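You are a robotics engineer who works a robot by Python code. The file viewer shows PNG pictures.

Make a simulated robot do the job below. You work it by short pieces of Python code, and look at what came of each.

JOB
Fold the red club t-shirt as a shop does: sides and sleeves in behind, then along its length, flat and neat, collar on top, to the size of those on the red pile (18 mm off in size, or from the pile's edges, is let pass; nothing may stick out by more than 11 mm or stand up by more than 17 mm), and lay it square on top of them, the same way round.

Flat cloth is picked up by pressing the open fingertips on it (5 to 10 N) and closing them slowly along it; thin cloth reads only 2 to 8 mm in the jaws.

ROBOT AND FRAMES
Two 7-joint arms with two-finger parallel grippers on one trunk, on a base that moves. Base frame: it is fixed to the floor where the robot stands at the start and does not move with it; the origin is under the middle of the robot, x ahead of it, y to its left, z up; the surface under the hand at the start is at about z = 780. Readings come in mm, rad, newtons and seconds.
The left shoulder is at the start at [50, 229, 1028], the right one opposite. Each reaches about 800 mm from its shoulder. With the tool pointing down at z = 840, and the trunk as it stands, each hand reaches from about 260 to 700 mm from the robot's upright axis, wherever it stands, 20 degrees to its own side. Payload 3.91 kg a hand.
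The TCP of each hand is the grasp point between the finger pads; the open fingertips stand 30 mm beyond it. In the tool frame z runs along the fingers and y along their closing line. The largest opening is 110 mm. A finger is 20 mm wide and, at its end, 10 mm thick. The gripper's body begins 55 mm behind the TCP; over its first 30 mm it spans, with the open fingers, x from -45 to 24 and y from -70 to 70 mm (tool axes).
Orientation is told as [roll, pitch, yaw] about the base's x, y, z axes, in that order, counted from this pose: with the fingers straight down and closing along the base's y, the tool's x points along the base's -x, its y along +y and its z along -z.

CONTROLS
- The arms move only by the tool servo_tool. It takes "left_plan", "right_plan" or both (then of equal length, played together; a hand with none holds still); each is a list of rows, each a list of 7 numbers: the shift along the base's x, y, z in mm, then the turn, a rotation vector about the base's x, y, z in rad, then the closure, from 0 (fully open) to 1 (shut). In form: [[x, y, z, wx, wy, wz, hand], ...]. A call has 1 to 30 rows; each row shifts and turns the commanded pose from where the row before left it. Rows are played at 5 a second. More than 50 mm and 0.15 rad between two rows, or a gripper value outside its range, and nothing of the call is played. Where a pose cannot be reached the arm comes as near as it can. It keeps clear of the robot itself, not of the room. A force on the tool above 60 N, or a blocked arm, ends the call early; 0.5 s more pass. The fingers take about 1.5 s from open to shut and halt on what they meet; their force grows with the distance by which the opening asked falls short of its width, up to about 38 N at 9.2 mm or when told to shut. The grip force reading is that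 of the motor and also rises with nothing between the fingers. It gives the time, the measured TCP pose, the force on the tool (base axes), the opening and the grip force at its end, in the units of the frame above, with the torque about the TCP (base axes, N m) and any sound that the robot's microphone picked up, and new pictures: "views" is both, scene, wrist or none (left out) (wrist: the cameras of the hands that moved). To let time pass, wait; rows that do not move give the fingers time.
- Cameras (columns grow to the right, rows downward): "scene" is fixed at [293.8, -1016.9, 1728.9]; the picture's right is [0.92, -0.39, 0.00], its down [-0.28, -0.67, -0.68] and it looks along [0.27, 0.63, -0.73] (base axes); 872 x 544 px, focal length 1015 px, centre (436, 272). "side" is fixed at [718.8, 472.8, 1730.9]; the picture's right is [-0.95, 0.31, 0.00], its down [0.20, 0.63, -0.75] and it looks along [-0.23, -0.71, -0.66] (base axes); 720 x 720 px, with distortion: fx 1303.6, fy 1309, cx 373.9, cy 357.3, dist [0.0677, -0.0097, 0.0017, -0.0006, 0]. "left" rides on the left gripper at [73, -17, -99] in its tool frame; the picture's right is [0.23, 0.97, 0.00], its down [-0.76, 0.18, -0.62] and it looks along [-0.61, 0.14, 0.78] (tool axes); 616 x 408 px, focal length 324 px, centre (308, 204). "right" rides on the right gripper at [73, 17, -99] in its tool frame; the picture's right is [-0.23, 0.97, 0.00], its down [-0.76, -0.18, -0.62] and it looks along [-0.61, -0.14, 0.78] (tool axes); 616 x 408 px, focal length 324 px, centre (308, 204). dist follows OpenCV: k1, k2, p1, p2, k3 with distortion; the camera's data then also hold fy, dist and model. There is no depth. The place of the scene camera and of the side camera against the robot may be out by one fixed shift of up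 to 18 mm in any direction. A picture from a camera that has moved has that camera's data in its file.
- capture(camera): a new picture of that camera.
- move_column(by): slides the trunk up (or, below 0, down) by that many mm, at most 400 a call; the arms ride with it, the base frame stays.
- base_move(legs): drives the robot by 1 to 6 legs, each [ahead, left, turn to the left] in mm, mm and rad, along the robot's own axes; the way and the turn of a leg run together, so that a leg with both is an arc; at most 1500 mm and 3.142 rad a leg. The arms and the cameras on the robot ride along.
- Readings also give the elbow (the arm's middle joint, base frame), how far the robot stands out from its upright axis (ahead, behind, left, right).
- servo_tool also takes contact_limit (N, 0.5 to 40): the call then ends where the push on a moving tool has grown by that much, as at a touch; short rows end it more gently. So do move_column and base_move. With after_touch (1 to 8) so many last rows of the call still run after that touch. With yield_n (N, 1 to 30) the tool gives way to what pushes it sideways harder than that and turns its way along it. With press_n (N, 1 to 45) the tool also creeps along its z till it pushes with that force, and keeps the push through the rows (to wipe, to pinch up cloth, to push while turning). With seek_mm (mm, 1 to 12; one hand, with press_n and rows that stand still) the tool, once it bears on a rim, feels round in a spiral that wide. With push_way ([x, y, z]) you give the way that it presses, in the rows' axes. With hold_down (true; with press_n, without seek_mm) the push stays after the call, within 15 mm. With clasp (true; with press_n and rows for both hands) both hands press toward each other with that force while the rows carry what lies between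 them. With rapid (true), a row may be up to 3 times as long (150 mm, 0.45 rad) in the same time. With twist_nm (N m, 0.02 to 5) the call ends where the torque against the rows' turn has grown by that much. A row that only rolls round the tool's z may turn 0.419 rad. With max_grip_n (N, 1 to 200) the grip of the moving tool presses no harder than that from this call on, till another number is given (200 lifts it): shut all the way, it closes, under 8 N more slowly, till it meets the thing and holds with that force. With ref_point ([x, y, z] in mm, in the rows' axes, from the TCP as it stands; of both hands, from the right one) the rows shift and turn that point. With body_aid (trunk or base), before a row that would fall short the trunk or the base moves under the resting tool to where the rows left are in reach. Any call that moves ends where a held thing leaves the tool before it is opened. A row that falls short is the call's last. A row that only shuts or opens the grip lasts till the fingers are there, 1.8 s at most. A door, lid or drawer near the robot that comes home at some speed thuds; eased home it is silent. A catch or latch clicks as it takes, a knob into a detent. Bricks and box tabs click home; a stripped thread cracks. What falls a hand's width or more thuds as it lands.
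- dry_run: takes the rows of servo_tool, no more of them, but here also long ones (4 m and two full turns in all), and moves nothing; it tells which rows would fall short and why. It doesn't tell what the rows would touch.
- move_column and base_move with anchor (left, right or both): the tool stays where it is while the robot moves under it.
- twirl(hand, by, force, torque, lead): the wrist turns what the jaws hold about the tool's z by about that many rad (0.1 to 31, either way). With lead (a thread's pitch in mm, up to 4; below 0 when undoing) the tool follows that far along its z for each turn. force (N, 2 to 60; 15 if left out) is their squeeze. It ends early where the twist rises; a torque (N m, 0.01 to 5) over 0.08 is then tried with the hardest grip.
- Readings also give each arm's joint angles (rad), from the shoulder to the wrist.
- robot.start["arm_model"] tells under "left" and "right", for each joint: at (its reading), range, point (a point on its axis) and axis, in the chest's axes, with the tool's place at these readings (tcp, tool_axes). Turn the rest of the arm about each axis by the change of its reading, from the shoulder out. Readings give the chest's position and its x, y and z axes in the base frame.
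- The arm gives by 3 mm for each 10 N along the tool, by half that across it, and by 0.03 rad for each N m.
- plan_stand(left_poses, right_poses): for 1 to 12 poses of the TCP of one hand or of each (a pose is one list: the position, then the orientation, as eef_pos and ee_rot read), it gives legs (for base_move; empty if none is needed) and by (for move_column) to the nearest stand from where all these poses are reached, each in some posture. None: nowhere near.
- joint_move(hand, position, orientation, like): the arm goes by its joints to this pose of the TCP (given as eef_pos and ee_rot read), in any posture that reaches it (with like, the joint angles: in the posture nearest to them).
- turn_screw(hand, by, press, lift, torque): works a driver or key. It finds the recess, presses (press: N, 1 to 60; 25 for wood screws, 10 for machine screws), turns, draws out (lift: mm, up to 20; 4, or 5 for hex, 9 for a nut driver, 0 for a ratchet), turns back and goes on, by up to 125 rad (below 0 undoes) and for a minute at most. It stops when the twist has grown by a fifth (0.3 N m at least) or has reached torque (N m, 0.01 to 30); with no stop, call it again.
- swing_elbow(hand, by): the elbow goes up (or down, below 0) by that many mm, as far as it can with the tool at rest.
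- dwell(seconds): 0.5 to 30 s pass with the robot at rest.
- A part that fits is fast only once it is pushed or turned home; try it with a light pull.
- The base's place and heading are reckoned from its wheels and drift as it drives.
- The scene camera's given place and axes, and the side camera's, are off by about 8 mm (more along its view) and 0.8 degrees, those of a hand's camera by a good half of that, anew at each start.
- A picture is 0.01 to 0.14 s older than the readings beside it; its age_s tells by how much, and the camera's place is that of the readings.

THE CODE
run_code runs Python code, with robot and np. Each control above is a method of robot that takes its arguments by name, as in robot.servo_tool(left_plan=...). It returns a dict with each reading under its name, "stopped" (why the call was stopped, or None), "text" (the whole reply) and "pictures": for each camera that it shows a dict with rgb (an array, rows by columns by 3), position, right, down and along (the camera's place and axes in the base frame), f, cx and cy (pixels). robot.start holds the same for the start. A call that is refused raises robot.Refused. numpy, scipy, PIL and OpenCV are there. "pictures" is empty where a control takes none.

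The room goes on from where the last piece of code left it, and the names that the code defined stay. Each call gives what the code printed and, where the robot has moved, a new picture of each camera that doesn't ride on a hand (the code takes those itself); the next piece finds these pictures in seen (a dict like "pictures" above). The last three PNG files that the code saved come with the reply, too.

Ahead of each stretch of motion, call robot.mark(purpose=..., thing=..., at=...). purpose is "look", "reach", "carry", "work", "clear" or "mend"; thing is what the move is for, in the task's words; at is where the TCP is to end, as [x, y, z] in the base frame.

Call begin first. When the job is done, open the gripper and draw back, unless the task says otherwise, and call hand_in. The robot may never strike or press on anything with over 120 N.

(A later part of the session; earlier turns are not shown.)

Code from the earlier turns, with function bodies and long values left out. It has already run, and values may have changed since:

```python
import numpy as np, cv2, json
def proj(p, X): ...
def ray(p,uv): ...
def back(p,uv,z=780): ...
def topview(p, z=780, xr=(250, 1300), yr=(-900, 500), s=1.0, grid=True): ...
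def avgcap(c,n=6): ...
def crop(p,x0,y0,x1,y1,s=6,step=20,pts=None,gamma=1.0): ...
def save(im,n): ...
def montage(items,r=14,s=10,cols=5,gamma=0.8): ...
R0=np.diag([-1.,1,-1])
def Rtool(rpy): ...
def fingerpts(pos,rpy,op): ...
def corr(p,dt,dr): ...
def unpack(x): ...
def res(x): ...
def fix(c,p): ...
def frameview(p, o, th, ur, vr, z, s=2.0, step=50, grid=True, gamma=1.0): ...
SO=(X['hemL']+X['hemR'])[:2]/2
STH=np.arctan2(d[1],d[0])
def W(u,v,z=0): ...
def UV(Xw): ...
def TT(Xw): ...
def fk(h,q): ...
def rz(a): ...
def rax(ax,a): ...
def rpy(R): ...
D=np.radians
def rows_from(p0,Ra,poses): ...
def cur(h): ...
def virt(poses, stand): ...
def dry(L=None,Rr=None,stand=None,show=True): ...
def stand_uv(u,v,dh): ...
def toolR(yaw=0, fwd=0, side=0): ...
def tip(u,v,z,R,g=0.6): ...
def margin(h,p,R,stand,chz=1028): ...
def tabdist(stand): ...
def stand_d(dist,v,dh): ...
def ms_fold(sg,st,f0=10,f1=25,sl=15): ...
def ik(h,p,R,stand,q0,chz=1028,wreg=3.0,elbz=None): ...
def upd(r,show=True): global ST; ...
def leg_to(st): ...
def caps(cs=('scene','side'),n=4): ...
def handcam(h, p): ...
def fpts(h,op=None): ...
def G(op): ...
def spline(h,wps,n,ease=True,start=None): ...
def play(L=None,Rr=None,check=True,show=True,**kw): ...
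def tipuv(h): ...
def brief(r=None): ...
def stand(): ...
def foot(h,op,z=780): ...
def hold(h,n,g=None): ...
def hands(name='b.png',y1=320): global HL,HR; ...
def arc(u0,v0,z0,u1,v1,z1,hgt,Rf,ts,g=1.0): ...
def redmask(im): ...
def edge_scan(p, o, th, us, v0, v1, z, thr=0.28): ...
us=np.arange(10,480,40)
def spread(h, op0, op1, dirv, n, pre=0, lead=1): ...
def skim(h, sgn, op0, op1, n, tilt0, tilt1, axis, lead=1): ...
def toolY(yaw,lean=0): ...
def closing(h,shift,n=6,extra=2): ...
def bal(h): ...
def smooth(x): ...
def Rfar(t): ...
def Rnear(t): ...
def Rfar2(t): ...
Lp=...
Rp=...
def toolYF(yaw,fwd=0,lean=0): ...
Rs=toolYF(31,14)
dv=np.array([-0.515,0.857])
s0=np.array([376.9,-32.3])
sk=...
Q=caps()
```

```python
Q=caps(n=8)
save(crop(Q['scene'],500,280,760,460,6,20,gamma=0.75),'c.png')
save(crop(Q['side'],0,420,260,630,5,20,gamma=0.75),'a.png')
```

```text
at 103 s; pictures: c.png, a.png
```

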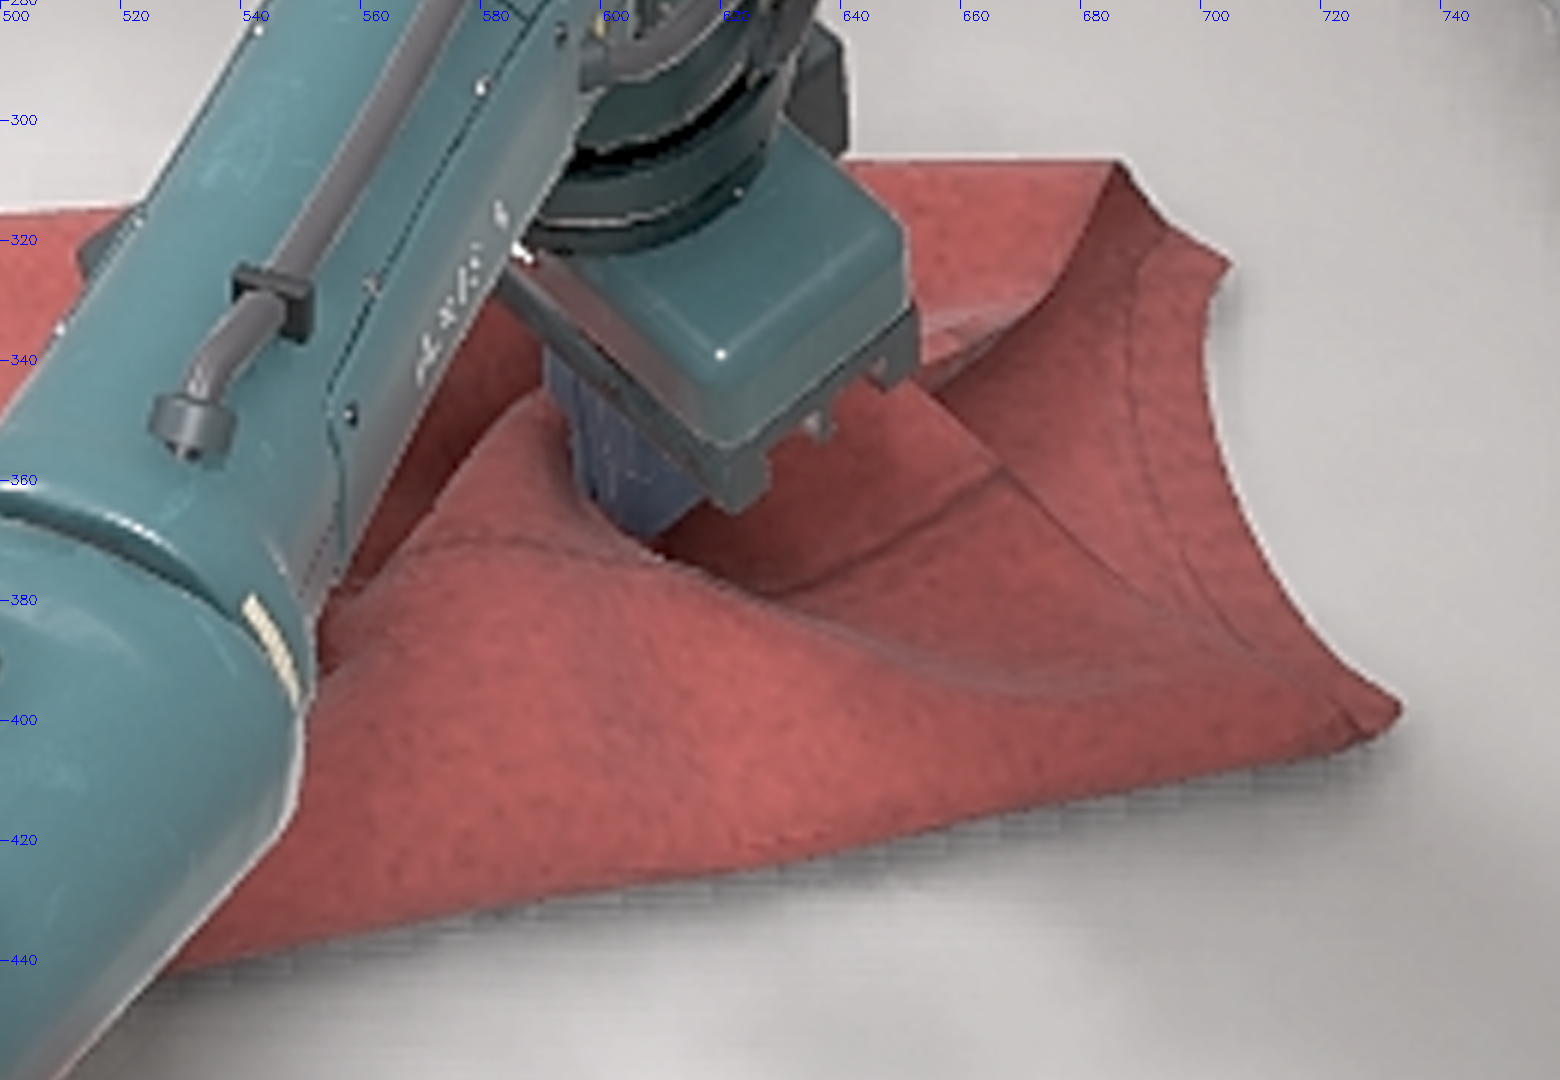

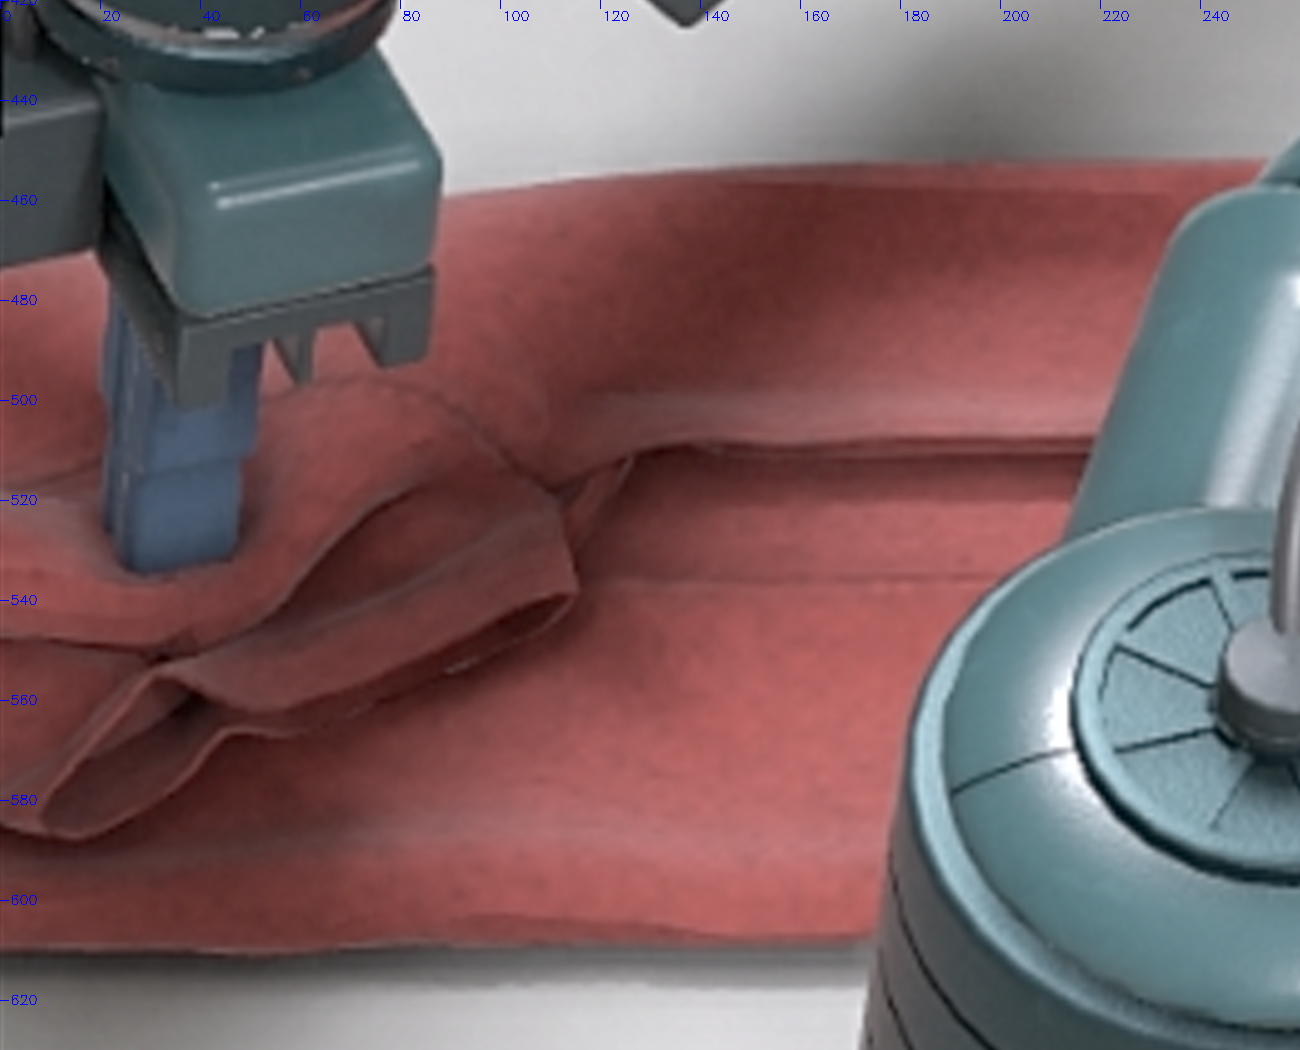

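```python
robot.mark(purpose='mend',thing='right sleeve of the red t-shirt',at=[float(x) for x in W(372,-32,823)])
bk=[tip(*(s0+dv*d),z,Rs,1) for d,z in((60,793.5),(54,793.5),(47,793.5),(40,793.5),(33,793),(26,793),(20,793))]
r=play(Rr=bk)
hands()
Q=caps()
print('scene R',edge_scan(Q['scene'],SO,STH,us,-170,-20,785)); print('scene L',edge_scan(Q['scene'],SO,STH,us,170,20,785))
save(crop(Q['scene'],500,280,760,460,6,20,gamma=0.75),'c.png')
save(crop(Q['side'],0,420,260,630,5,20,gamma=0.75),'a.png')
```

```text
t 104.8 stopped: None {"right joints allow a turn about the tool's z of": [2.618, -3.316]}
   left tip uvz [ 13.6  27.6 844.6] rot [ -4.8   0.3 -18.1] F [0.4, 0.1, -0.6] op 18.2 gf 0.1 q [ 1.77  0.42 -1.58  2.36 -1.42  1.42 -1.2 ]
   right tip uvz [366.6 -15.3 792.4] rot [ -0.1 -14.   13. ] F [-0.3, 0.7, 0.3] op 0.0 gf 29.5 q [ 1.56  0.18 -1.62  1.11  1.48 -1.3   0.39]
scene R [-50.5  -54.25 -66.75 -35.25 -37.25    nan    nan -76.75 -75.   -74.25 -70.   -63.75]
scene L [ 57.5  106.   109.   109.75 110.5  111.   111.25 113.      nan    nan    nan 108.5 ]
at 106 s; pictures: scene, side, b.png, c.png, a.png
```

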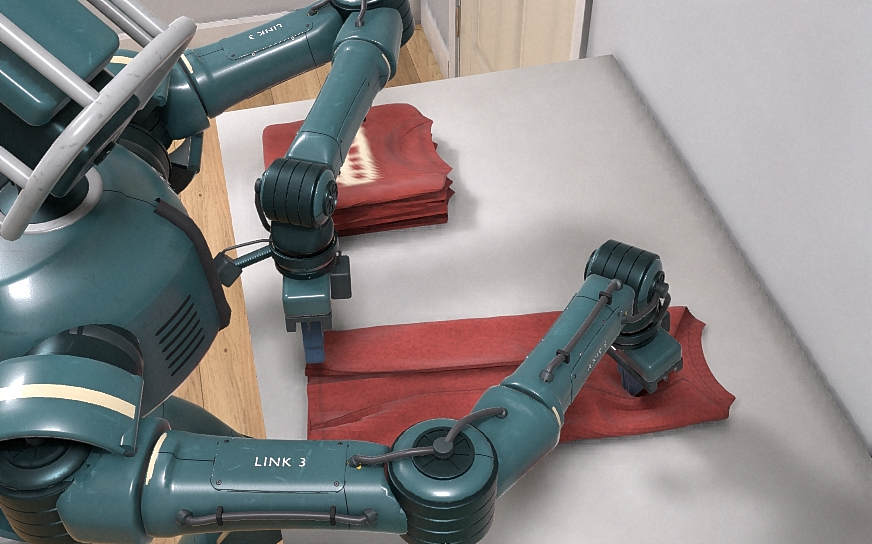

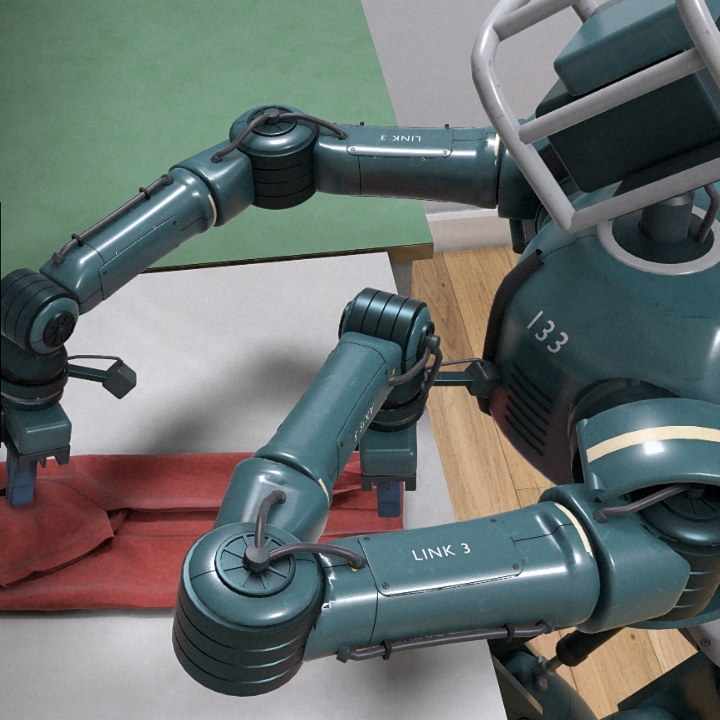

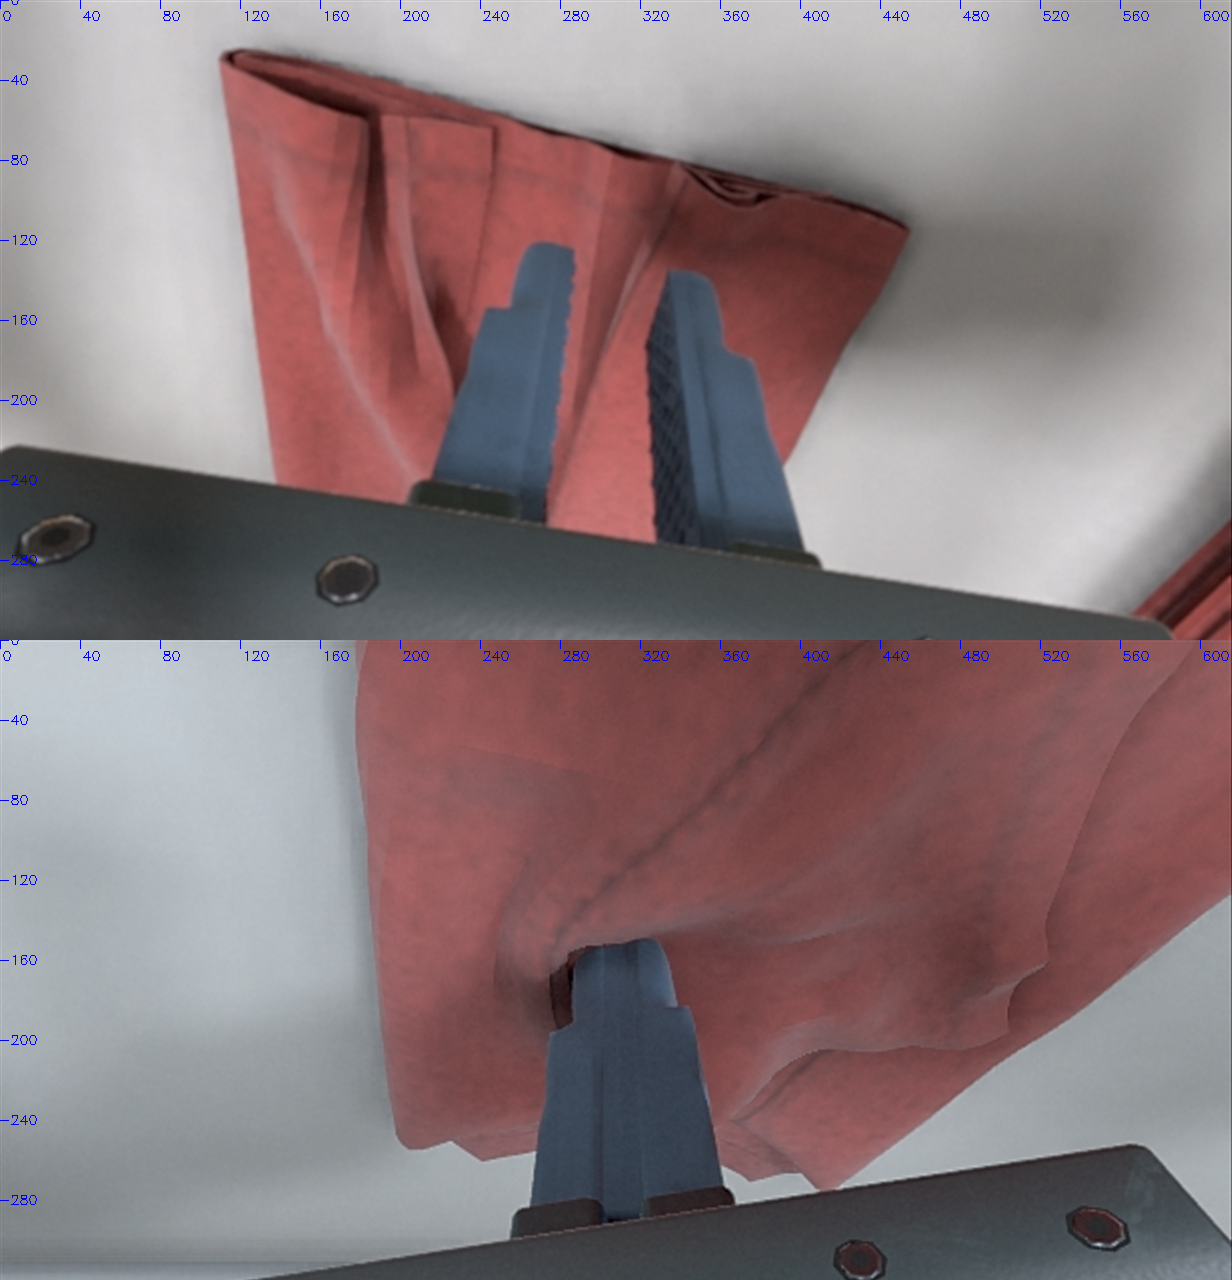

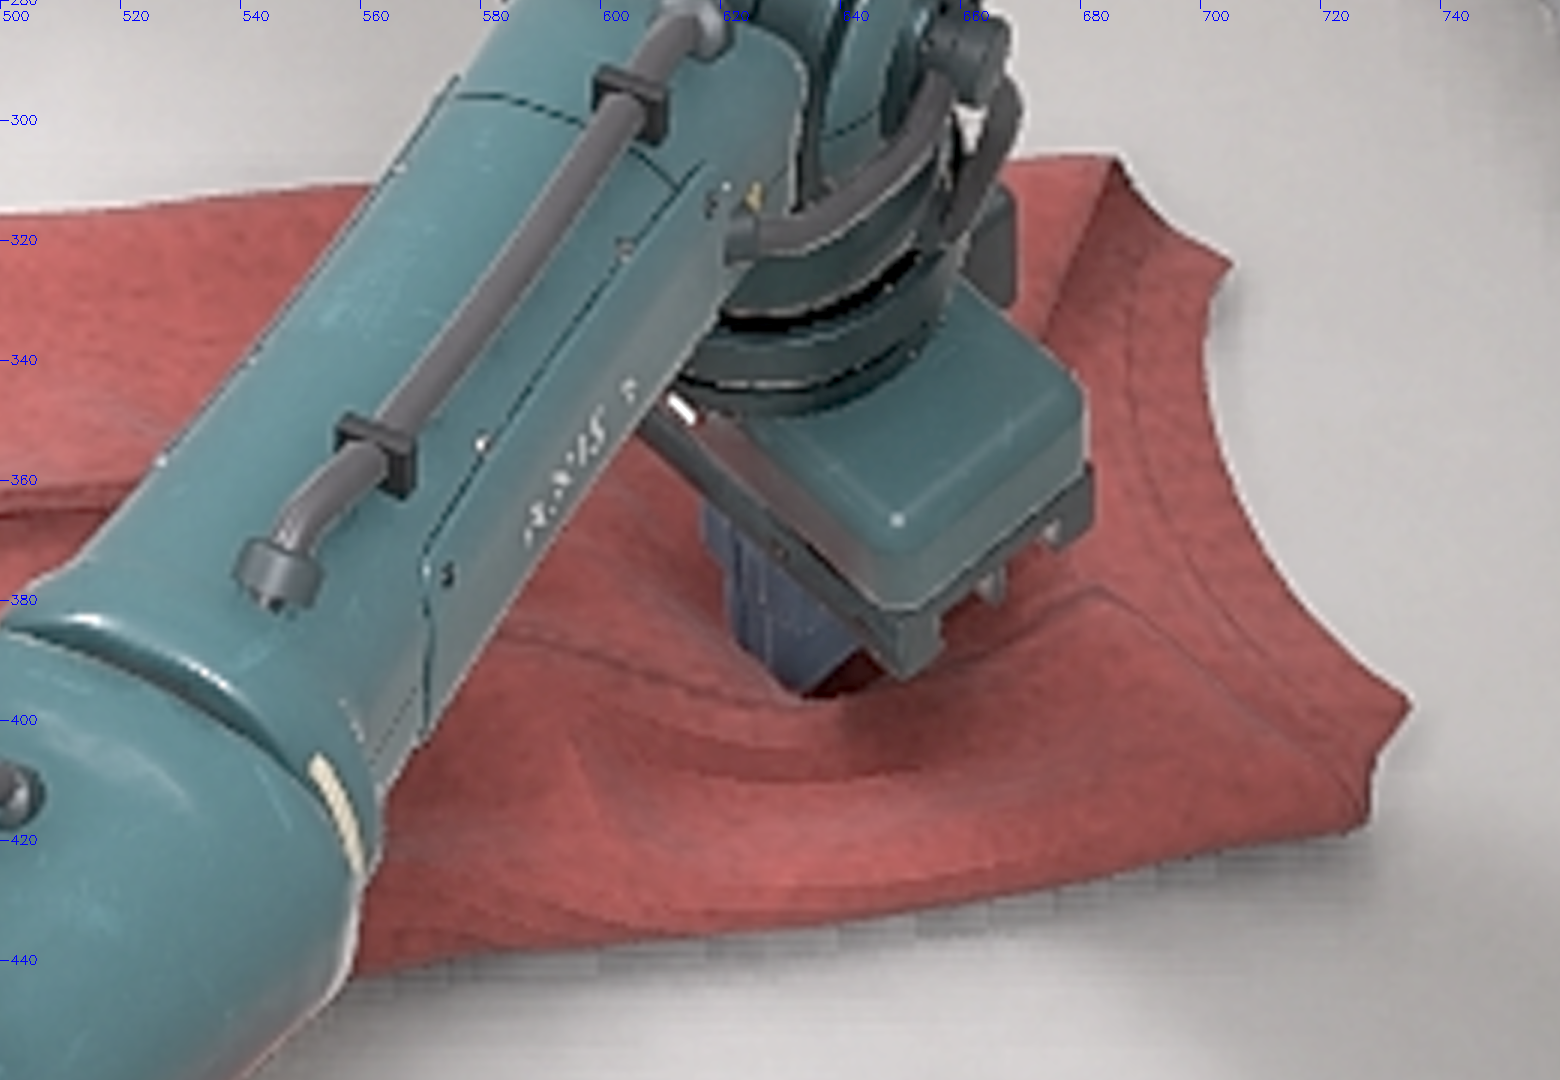

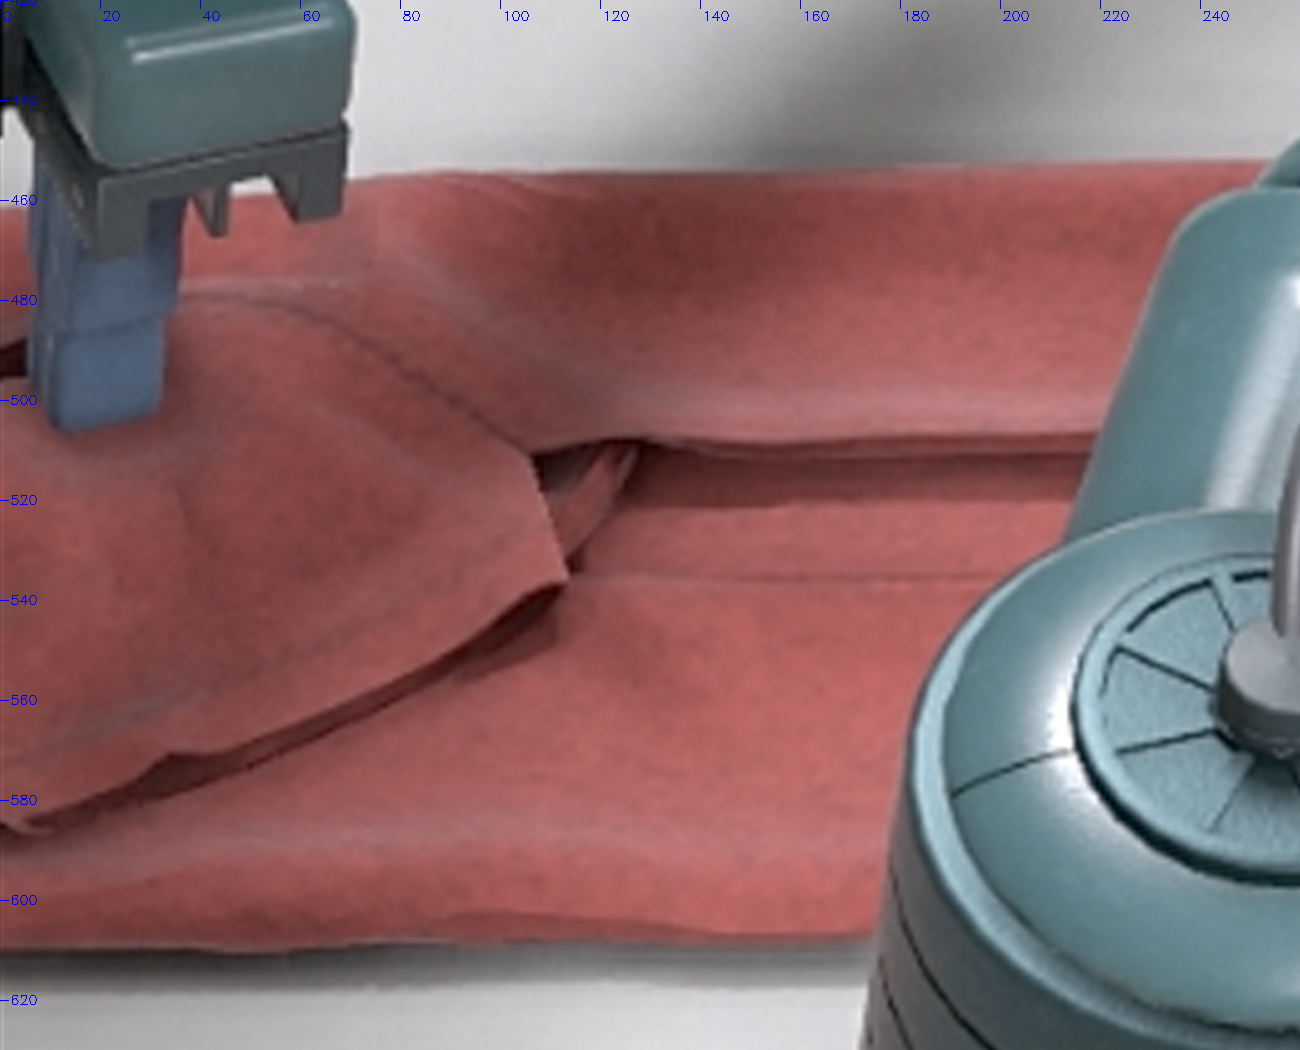

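```python
bk=[tip(u_,v,z,Rs,1) for u_,v,z in((370,-20,792.5),(373,-25,792),(376,-30,792),(379,-35,791.5),(382,-39,791.5))]
r=play(Rr=bk)
hands()
Q=caps()
print('scene R',edge_scan(Q['scene'],SO,STH,us,-170,-20,785)); print('scene L',edge_scan(Q['scene'],SO,STH,us,170,20,785))
save(crop(Q['scene'],500,280,760,460,6,20,gamma=0.75),'c.png')
save(crop(Q['side'],0,420,260,630,5,20,gamma=0.75),'a.png')
```

```text
t 110.9 stopped: None {"right joints allow a turn about the tool's z of": [2.618, -3.316]}
   left tip uvz [ 13.7  27.7 844.7] rot [ -4.8   0.2 -18.1] F [0.3, 0.4, -0.6] op 18.2 gf 0.1 q [ 1.77  0.42 -1.58  2.36 -1.42  1.42 -1.2 ]
   right tip uvz [382.7 -38.8 791.2] rot [  0.2 -13.6  12.5] F [-0.1, 0.4, 0.2] op 0.0 gf 29.2 q [ 1.54  0.2  -1.6   1.04  1.5  -1.3   0.31]
scene R [-57.75 -62.75 -76.5  -46.   -50.5     nan    nan -76.5  -76.25 -75.5  -73.   -68.75]
scene L [ 57.5  106.   109.   109.75 110.5  111.   111.25 113.25 113.75  20.75    nan    nan]
at 111 s; pictures: scene, side, b.png, c.png, a.png
```

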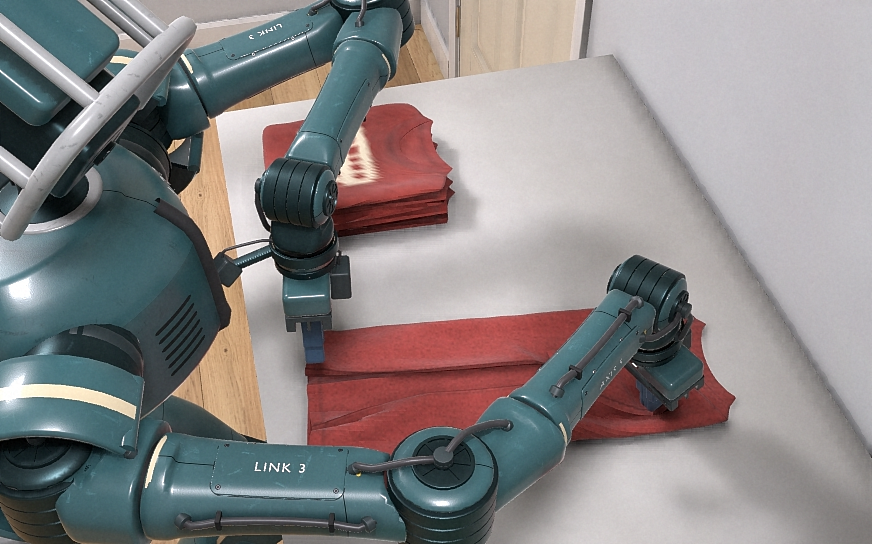

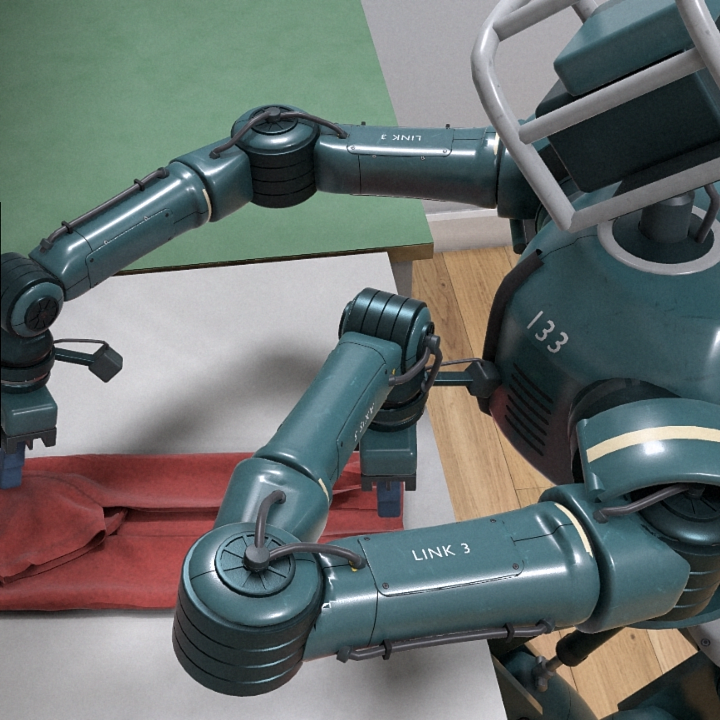

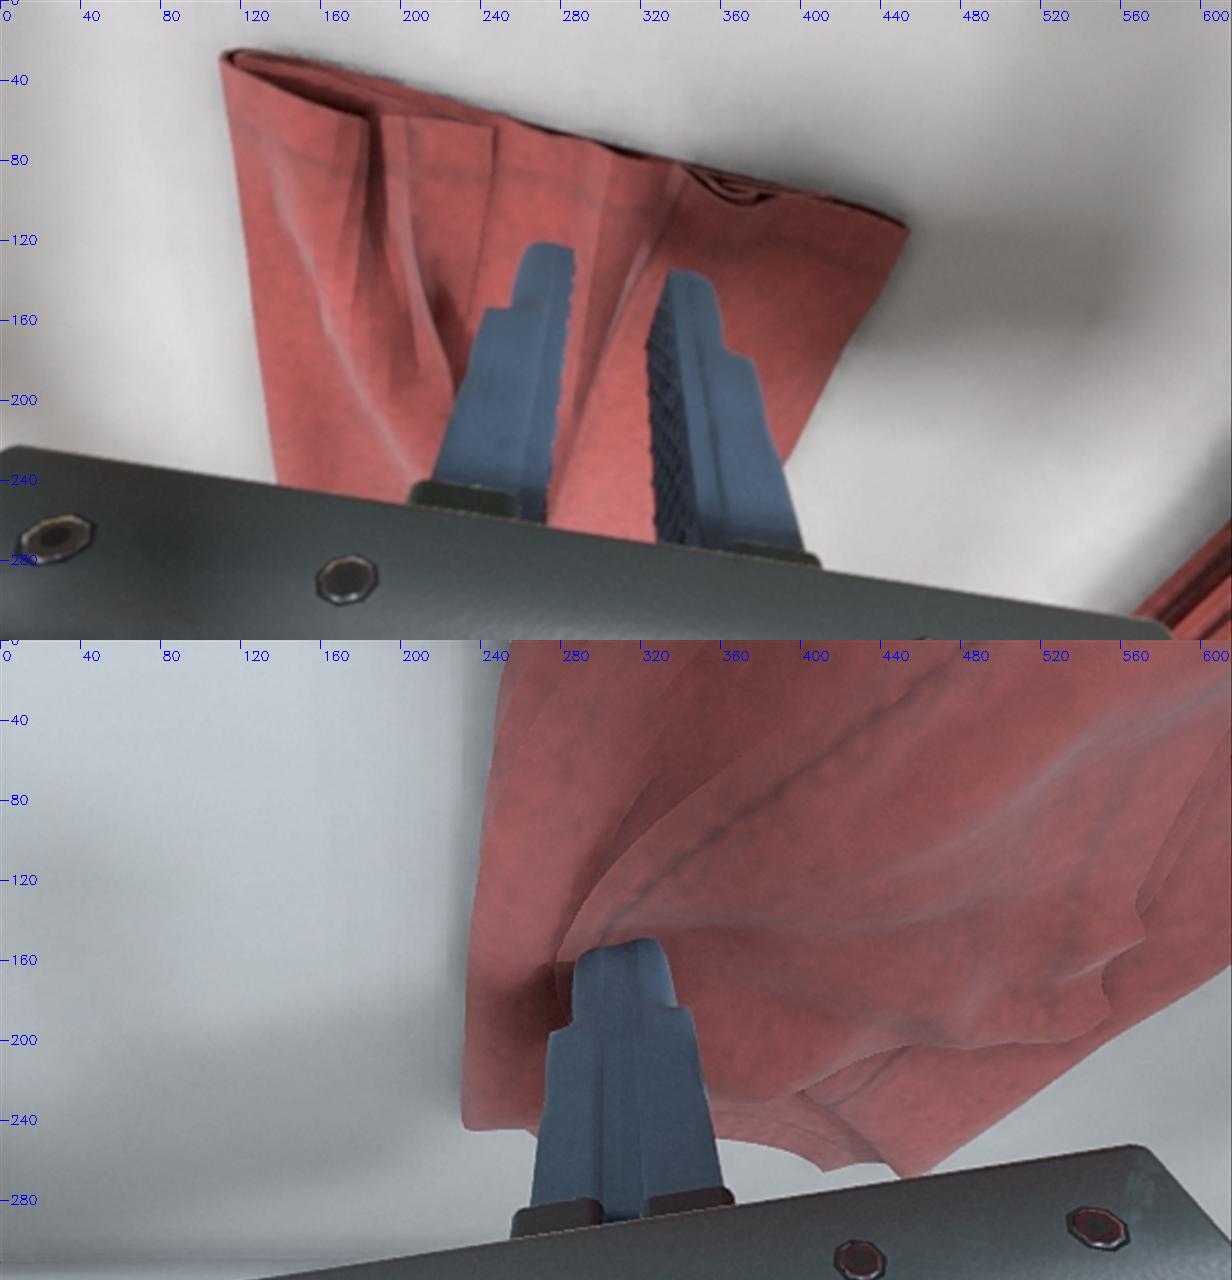

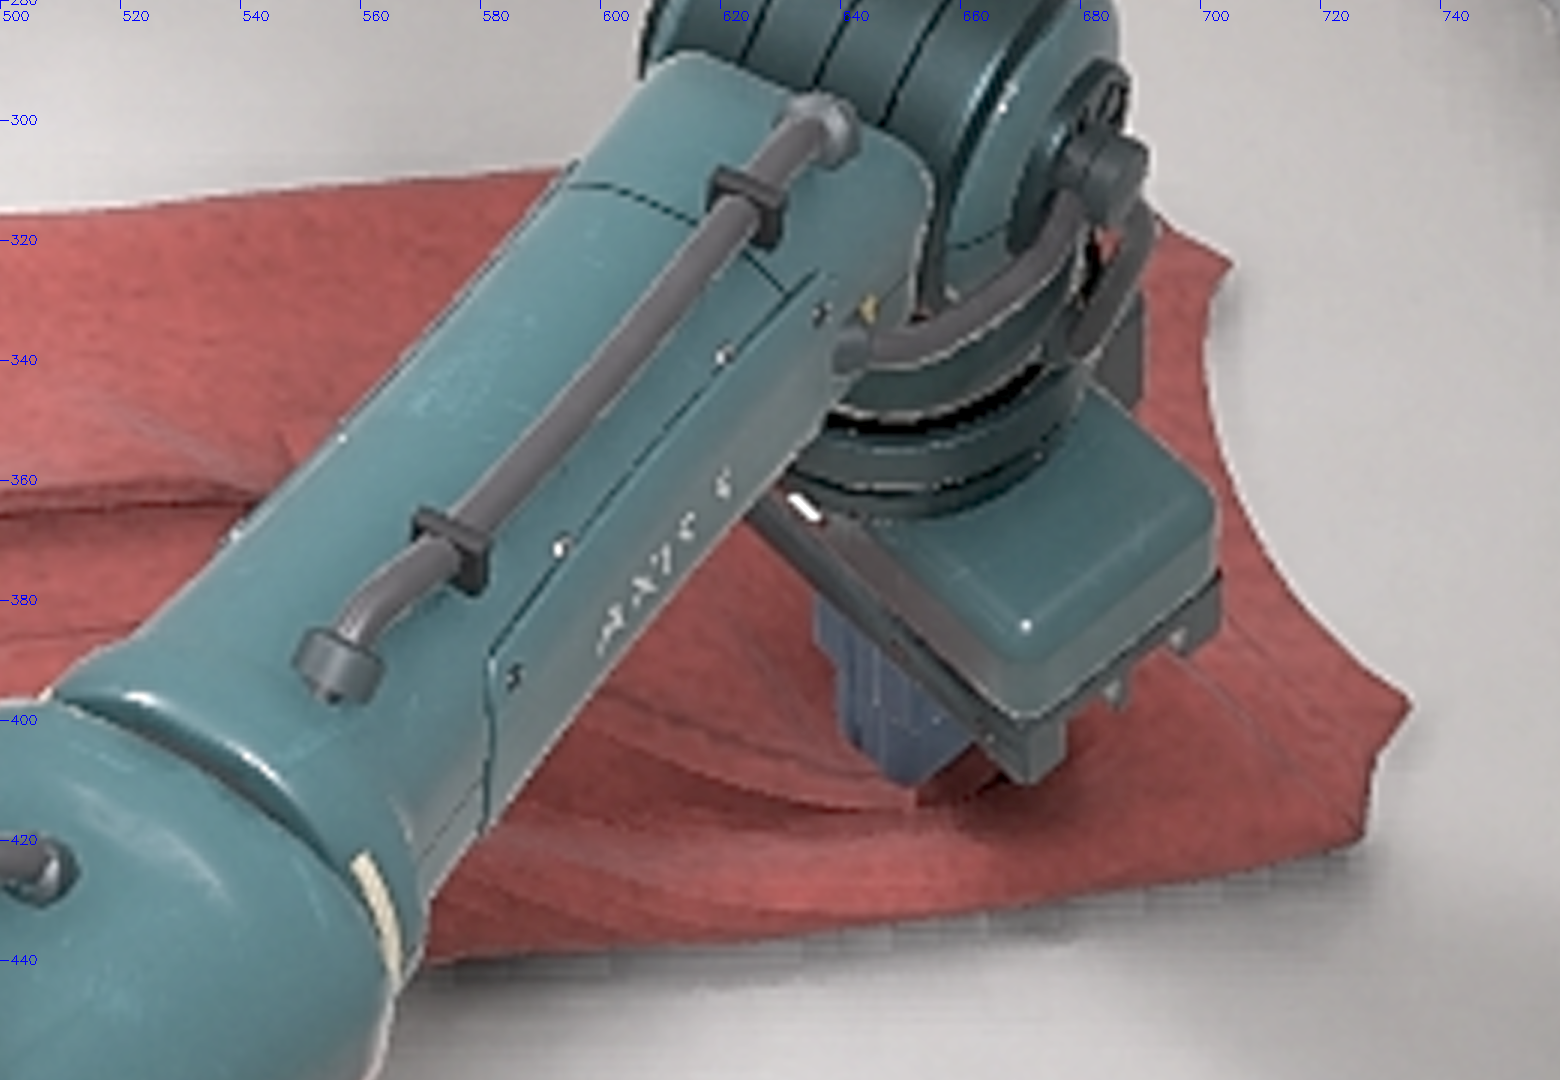

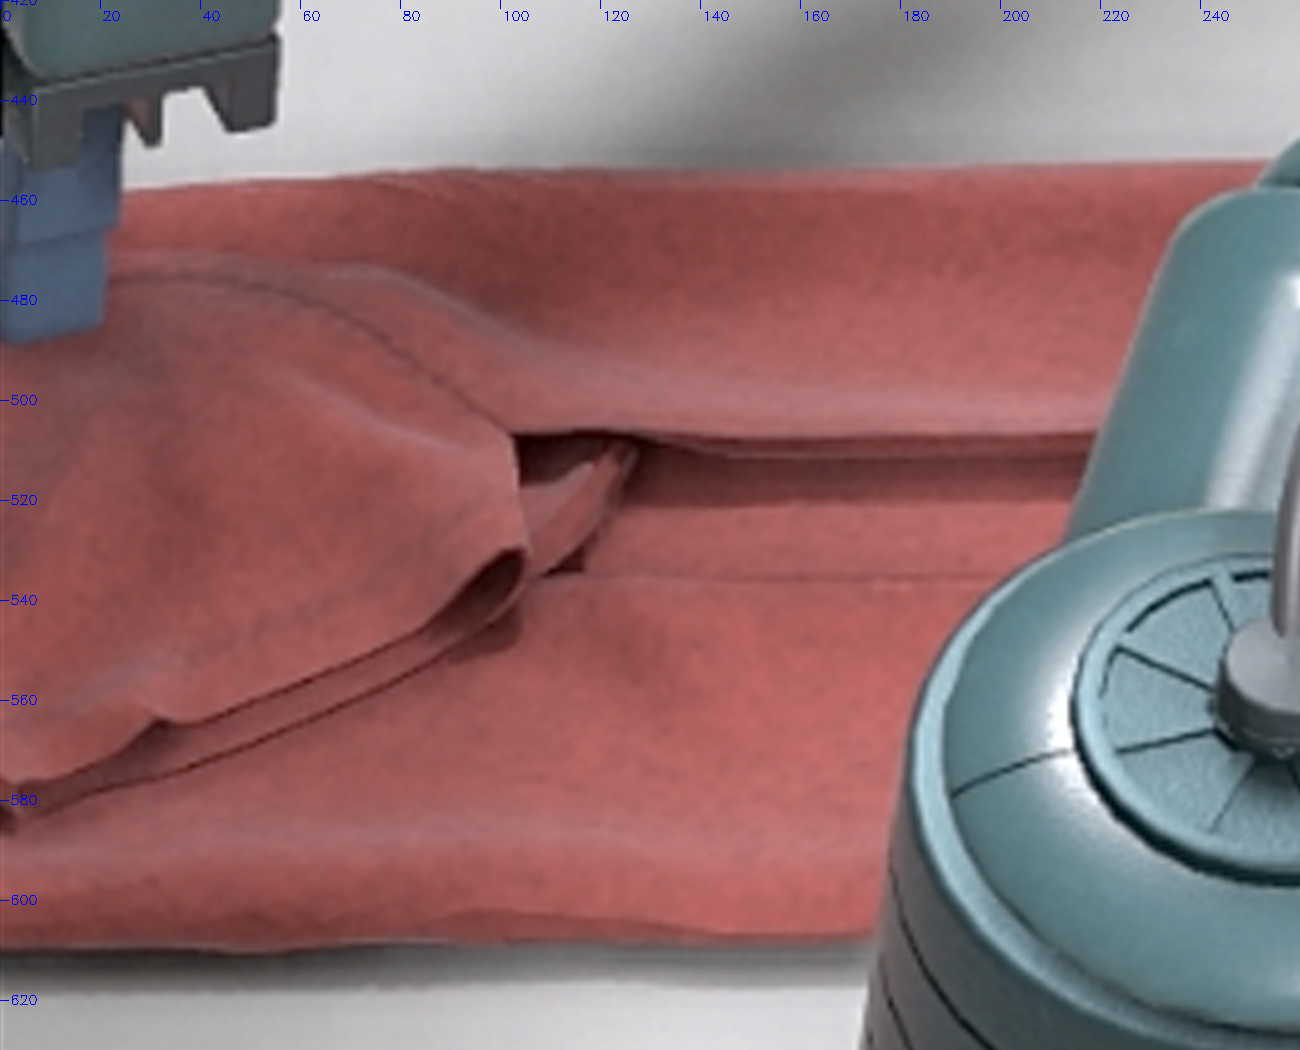

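```python
robot.mark(purpose='mend',thing='right shoulder fold of the red t-shirt',at=[float(x) for x in W(415,-75,817)])
Rs2=toolYF(20,15)
pp=[tip(382.5,-38,799,Rs,1),tip(385,-38,808,toolYF(29,14),1),tip(396,-43,813,toolYF(26,15),1),tip(409,-49,812,toolYF(22,15),1),tip(417,-52,804,Rs2,1),tip(418,-52,795,Rs2,1),tip(418,-53,789,Rs2,1),tip(418,-56,787,Rs2,1),tip(418,-60,787,Rs2,1),tip(418,-65,787,Rs2,1),tip(418,-70,786.5,Rs2,1)]
r=play(Rr=pp)
hands()
Q=caps()
print('scene R',edge_scan(Q['scene'],SO,STH,us,-170,-20,785)); print('scene L',edge_scan(Q['scene'],SO,STH,us,170,20,785))
save(crop(Q['scene'],500,280,760,460,6,20,gamma=0.75),'c.png')
```

```text
t 114.0 stopped: None {"right joints allow a turn about the tool's z of": [2.618, -3.316]}
   left tip uvz [ 13.6  27.6 844.7] rot [ -4.8   0.2 -18.1] F [0.1, 0.2, -0.6] op 18.2 gf 0.0 q [ 1.77  0.42 -1.58  2.36 -1.42  1.42 -1.2 ]
   right tip uvz [417.5 -69.9 787.3] rot [  0.  -15.2   1.9] F [-0.3, 0.4, 0.0] op 0.0 gf 29.2 q [ 1.52  0.19 -1.58  0.9   1.45 -1.28  0.38]
scene R [-57.5  -62.25 -77.25 -46.25 -50.75 -35.25    nan    nan -78.75 -81.25 -82.75 -78.25]
scene L [ 57.5  106.   109.   109.75 110.5  111.   111.25 113.   113.75 113.      nan    nan]
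at 114 s; pictures: scene, side, b.png, c.png
```

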